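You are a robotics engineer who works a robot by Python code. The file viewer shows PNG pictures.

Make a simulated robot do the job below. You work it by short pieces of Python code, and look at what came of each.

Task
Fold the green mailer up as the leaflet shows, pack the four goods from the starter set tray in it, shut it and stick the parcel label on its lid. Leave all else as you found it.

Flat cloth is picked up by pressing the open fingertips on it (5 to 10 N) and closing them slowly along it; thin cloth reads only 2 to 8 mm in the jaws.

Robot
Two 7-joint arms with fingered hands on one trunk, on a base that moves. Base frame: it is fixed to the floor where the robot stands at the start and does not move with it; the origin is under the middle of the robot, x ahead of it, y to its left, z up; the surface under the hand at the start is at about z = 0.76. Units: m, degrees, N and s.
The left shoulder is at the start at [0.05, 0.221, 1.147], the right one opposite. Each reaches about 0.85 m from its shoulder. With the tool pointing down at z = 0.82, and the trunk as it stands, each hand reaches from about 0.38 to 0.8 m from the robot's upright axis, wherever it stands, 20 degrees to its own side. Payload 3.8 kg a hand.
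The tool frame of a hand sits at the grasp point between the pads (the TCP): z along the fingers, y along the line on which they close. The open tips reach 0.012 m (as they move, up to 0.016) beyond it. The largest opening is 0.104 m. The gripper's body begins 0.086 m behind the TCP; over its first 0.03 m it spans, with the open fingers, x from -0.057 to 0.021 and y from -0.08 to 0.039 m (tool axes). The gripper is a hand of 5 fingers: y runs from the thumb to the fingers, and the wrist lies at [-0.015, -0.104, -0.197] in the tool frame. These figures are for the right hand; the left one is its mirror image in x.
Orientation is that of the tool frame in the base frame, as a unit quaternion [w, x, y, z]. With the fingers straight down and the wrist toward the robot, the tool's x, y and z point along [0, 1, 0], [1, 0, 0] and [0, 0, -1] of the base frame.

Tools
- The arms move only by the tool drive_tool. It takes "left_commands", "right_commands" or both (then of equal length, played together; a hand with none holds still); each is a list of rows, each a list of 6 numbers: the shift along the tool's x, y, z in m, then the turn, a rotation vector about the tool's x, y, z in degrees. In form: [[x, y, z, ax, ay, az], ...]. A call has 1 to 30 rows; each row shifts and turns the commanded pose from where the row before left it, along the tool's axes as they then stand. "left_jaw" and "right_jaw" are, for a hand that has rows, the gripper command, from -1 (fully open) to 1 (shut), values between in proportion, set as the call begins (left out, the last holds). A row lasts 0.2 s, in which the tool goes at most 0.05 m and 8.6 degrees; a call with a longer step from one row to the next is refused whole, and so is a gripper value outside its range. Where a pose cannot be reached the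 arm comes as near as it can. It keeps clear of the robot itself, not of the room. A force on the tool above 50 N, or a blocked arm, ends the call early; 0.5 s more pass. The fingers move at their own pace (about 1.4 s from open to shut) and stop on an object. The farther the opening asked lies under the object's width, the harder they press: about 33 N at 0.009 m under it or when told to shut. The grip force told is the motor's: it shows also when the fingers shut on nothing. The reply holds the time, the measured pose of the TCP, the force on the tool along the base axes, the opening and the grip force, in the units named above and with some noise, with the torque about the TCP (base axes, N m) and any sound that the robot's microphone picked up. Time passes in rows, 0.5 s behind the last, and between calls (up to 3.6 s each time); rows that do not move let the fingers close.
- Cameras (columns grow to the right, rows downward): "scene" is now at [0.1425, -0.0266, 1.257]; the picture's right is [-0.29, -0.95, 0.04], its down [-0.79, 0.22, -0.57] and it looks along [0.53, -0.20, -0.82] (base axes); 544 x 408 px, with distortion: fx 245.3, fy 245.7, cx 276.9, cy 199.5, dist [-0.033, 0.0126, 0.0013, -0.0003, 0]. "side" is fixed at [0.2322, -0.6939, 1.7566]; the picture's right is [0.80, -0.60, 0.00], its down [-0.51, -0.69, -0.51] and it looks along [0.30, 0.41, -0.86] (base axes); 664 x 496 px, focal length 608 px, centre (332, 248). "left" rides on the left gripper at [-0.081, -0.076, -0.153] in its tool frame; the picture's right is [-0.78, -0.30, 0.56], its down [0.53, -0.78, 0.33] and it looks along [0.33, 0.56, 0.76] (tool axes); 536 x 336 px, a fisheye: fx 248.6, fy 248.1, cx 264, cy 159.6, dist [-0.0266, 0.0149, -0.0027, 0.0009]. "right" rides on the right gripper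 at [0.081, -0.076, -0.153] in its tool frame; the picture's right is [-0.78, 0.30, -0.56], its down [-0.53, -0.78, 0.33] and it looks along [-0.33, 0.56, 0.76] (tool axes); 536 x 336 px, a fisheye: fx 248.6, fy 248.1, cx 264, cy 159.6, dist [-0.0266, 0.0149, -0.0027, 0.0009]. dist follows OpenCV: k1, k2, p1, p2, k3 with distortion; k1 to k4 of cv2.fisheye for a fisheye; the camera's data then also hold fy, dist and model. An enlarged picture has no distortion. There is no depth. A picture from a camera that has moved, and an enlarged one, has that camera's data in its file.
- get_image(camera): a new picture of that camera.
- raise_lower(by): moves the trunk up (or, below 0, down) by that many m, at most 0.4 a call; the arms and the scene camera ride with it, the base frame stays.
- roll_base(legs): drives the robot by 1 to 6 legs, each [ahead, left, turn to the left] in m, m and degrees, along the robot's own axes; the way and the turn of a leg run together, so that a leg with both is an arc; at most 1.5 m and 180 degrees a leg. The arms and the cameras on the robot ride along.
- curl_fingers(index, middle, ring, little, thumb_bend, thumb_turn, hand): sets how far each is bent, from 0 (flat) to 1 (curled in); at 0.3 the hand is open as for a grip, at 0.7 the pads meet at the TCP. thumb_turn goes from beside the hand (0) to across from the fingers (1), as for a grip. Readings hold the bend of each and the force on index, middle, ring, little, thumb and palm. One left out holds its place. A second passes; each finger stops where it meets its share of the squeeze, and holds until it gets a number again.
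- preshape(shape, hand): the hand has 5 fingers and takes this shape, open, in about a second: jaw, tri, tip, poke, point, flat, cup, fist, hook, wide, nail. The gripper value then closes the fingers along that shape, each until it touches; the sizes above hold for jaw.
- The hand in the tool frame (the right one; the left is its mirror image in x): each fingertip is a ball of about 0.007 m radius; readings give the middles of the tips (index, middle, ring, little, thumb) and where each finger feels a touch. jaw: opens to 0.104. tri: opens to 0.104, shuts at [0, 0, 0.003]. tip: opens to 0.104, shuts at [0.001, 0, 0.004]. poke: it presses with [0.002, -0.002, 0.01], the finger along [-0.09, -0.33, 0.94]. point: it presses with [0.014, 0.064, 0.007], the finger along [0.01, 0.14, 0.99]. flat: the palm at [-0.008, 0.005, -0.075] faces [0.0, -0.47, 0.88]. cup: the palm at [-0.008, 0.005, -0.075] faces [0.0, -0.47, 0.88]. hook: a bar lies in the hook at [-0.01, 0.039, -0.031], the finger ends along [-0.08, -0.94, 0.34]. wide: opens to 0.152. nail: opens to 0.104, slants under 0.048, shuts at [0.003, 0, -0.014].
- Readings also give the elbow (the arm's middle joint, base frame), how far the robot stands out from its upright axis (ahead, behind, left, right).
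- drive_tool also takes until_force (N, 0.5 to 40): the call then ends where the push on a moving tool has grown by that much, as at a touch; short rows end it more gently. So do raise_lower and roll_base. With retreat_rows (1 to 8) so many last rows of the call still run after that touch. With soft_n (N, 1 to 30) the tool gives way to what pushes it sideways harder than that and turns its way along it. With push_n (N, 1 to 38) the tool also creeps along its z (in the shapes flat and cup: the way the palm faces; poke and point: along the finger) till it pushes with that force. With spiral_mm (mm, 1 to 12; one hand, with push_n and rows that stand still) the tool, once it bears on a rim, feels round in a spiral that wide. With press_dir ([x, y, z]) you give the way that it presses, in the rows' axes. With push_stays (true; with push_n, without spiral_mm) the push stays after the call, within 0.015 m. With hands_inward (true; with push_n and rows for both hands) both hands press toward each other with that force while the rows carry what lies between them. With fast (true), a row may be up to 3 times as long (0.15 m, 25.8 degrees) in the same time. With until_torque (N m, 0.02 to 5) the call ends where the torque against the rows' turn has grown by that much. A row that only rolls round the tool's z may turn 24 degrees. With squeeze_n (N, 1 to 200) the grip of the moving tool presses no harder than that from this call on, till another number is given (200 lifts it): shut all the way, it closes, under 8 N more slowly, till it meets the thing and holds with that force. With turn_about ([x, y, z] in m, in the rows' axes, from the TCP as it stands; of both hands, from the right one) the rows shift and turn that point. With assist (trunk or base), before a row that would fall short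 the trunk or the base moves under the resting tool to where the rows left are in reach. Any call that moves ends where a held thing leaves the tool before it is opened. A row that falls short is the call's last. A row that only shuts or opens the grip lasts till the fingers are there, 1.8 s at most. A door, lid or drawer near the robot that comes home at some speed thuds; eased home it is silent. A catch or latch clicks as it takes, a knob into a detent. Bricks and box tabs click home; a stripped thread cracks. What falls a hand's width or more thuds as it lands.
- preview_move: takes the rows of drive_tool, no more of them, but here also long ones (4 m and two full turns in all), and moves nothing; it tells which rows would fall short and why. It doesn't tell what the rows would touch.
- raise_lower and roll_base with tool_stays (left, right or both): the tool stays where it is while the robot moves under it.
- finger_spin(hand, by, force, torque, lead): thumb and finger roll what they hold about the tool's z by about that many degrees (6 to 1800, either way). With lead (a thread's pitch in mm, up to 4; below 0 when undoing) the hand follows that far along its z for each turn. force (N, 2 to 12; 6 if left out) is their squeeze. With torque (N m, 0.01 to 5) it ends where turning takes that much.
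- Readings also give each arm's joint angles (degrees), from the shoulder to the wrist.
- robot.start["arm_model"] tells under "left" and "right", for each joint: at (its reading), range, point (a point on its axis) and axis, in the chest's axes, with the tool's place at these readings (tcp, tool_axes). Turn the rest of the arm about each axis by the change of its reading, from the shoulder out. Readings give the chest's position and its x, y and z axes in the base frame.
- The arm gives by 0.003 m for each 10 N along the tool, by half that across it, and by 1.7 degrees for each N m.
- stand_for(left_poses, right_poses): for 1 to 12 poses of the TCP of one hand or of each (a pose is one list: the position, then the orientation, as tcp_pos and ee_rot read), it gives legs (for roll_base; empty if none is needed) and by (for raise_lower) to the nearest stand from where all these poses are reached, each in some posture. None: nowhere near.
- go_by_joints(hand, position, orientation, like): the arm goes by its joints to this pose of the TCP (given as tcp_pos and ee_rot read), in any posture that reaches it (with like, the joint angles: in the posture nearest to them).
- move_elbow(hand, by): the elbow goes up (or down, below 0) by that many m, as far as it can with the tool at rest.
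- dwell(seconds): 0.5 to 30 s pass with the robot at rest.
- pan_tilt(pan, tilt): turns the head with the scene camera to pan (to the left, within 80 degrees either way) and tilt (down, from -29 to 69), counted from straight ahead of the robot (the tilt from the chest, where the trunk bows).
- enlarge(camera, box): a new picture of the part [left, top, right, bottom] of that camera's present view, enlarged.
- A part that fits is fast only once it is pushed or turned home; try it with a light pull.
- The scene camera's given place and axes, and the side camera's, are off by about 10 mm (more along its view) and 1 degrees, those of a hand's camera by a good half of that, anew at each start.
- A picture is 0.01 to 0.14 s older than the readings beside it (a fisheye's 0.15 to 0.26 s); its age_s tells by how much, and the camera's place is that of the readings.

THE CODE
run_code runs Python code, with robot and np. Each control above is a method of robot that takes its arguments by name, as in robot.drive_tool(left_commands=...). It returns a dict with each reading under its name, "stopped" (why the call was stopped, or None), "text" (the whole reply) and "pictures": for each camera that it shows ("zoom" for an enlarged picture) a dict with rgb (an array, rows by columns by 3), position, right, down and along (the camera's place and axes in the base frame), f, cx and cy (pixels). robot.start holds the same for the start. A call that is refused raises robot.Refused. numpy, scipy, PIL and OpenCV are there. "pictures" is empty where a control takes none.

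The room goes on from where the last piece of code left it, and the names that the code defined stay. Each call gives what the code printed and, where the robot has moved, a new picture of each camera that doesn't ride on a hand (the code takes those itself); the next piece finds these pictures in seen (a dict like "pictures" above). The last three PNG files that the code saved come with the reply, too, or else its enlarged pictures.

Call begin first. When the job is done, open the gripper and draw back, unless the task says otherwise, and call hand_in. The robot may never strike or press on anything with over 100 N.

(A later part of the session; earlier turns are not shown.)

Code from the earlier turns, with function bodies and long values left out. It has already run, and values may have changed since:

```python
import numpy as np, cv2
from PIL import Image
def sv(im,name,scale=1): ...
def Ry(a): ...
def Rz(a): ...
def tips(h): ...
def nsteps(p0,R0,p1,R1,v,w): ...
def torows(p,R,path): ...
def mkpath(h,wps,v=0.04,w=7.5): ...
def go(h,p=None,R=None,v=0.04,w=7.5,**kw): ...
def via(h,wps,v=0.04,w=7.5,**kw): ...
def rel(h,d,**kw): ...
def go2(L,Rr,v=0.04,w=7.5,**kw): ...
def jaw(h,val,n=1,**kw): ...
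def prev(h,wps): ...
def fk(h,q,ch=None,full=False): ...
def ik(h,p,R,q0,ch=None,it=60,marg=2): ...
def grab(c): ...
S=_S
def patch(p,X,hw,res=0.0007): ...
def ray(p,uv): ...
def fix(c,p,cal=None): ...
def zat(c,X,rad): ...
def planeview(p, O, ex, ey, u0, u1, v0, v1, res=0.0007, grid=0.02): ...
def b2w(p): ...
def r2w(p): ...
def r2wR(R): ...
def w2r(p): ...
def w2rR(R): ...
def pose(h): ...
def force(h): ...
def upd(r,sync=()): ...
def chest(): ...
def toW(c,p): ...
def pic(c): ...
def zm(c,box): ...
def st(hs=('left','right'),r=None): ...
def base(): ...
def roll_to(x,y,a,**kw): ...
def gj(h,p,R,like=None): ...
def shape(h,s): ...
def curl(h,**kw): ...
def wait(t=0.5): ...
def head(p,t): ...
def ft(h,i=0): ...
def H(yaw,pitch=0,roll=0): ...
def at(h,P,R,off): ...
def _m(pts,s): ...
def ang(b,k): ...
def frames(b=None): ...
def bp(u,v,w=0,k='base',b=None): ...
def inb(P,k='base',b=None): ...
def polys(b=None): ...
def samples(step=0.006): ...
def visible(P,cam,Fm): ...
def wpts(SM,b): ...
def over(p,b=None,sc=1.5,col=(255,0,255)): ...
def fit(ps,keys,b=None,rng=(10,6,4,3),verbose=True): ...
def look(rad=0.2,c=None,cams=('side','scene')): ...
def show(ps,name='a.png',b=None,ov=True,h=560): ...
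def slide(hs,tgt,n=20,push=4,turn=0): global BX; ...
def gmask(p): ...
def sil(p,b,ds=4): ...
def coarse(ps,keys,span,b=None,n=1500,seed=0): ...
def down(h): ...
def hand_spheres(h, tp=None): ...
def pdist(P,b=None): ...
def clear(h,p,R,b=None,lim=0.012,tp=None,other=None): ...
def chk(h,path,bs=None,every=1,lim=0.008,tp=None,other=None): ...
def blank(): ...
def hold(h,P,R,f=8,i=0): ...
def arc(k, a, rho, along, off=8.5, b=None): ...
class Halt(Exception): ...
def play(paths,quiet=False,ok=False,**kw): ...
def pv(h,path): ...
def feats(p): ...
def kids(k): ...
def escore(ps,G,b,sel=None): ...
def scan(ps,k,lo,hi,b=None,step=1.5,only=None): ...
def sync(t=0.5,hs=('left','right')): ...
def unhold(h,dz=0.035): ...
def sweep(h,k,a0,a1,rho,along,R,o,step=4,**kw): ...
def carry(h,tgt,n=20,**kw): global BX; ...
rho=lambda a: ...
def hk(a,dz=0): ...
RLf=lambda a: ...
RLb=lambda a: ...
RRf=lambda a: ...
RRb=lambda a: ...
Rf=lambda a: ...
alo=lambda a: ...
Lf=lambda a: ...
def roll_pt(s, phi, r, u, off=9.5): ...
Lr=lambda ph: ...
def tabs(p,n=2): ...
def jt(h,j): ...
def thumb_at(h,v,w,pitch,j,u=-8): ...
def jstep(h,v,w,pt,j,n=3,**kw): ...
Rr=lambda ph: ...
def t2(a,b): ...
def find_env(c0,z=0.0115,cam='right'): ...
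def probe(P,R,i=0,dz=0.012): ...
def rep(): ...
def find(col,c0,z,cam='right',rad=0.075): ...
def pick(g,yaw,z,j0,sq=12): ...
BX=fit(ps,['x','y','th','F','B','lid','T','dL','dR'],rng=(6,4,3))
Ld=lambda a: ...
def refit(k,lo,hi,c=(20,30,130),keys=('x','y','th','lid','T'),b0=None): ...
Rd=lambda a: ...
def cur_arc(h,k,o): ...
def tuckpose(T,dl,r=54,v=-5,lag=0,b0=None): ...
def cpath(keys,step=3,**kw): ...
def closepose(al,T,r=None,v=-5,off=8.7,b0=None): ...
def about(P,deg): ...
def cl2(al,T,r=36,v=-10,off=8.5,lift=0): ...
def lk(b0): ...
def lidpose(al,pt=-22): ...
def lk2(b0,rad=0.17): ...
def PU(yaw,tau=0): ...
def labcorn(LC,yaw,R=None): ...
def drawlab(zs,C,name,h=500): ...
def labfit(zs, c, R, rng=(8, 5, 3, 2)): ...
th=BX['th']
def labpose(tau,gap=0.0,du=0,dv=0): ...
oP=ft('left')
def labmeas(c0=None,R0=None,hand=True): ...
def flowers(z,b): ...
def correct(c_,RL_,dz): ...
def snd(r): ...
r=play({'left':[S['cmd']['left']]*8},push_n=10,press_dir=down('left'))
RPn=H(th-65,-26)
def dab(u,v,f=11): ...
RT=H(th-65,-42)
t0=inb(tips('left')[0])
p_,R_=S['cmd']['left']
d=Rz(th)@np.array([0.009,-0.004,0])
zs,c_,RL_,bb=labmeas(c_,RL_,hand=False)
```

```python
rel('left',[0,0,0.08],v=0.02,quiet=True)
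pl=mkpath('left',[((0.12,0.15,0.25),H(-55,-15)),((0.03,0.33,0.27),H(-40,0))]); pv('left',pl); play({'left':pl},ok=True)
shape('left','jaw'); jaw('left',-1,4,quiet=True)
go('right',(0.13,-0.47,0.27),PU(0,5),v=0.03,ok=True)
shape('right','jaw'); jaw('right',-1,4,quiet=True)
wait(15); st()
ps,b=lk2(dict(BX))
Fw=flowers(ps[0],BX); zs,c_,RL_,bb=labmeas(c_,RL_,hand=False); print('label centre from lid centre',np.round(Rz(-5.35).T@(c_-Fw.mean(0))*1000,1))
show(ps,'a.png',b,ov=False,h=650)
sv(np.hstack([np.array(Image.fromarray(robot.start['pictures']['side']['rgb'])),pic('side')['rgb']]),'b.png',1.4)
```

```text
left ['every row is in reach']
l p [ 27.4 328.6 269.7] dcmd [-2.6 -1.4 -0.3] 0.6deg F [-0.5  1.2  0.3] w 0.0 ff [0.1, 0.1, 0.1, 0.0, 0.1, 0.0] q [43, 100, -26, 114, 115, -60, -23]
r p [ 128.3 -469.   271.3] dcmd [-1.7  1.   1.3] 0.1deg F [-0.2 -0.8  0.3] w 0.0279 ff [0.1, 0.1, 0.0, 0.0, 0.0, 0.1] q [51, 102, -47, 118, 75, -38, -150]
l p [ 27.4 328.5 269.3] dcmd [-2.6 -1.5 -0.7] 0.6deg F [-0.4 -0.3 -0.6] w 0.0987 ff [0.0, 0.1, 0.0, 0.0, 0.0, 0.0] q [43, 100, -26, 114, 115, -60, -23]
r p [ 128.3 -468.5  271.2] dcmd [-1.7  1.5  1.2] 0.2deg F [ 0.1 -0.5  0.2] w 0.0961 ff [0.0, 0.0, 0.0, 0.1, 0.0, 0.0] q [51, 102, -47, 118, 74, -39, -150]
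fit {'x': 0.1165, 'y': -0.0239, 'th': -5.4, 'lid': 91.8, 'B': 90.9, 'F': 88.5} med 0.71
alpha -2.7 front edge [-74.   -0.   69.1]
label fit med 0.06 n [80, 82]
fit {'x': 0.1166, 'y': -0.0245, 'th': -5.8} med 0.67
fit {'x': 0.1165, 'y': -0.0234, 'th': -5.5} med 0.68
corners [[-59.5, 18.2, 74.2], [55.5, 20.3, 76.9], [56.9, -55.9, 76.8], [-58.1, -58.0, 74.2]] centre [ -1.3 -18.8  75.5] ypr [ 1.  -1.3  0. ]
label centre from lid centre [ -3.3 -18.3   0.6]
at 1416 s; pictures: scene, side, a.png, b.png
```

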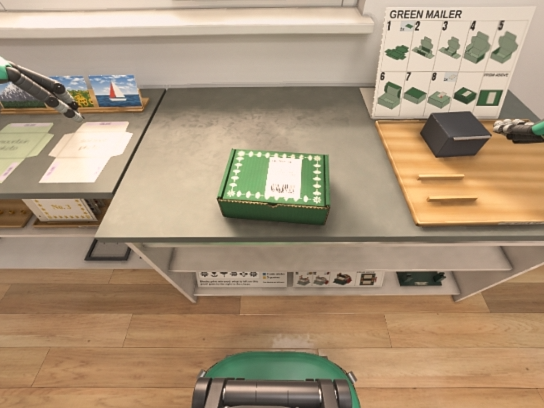

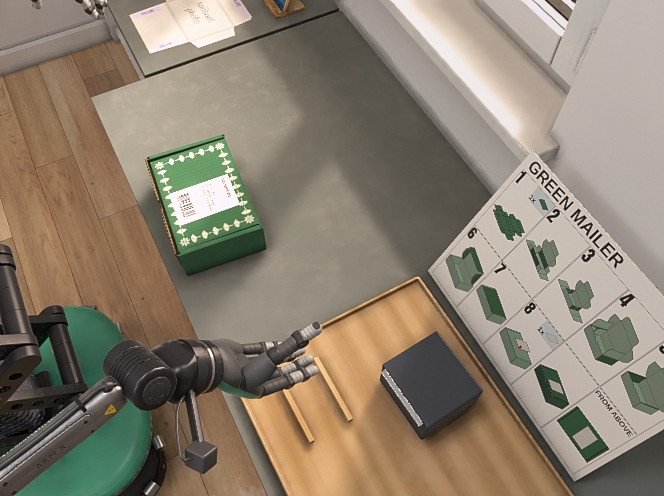

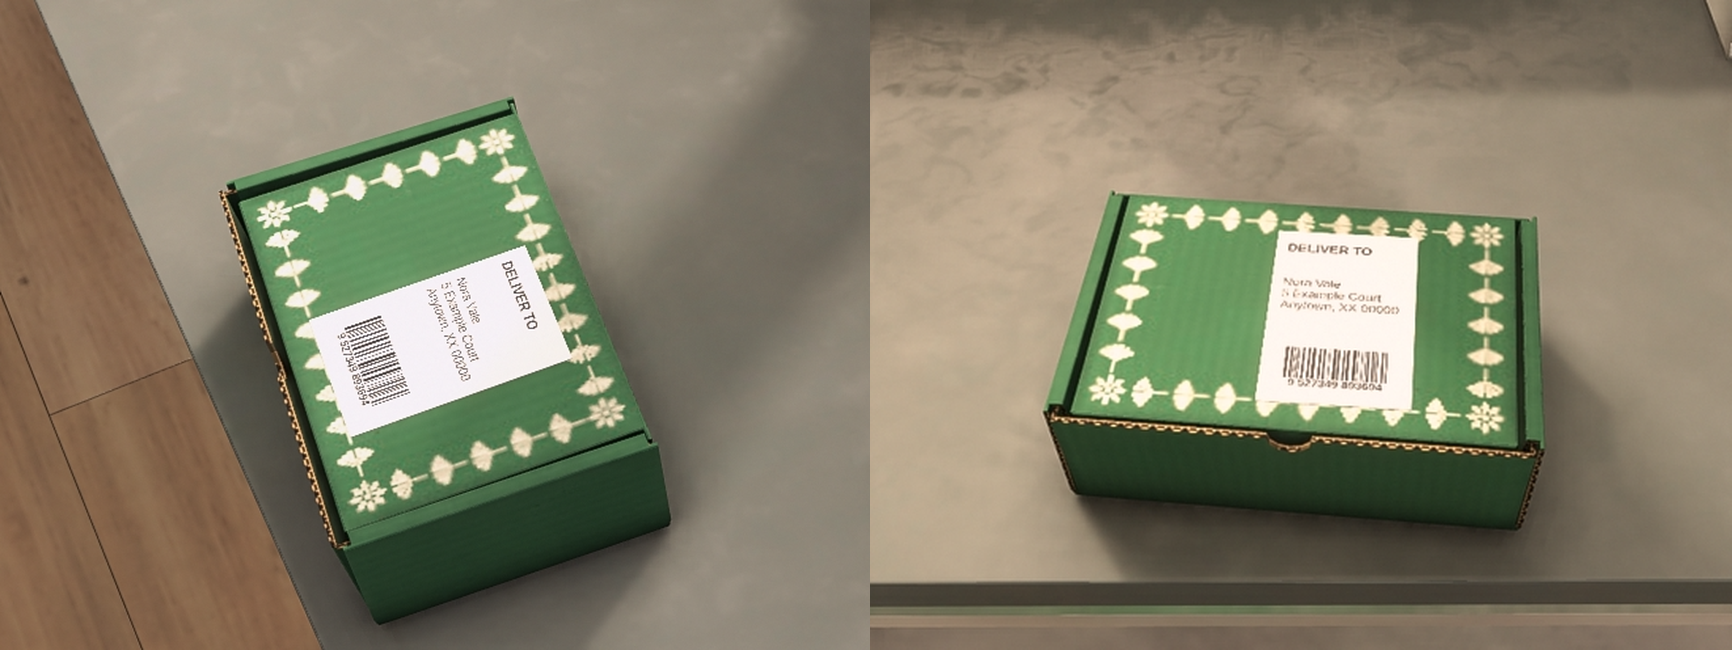

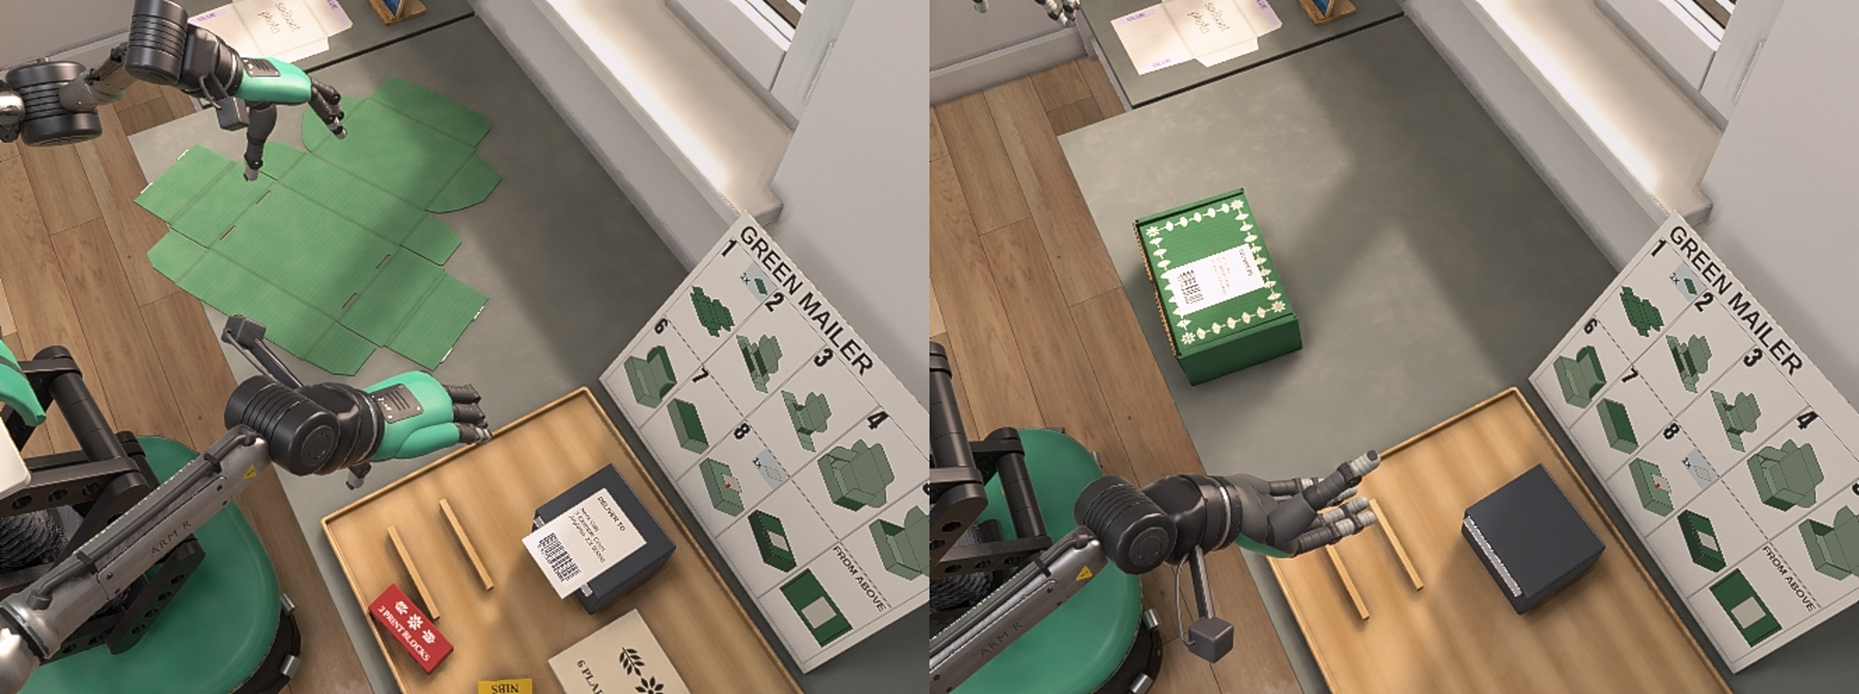

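Request:
hand_in()

```text
Handed in.
```

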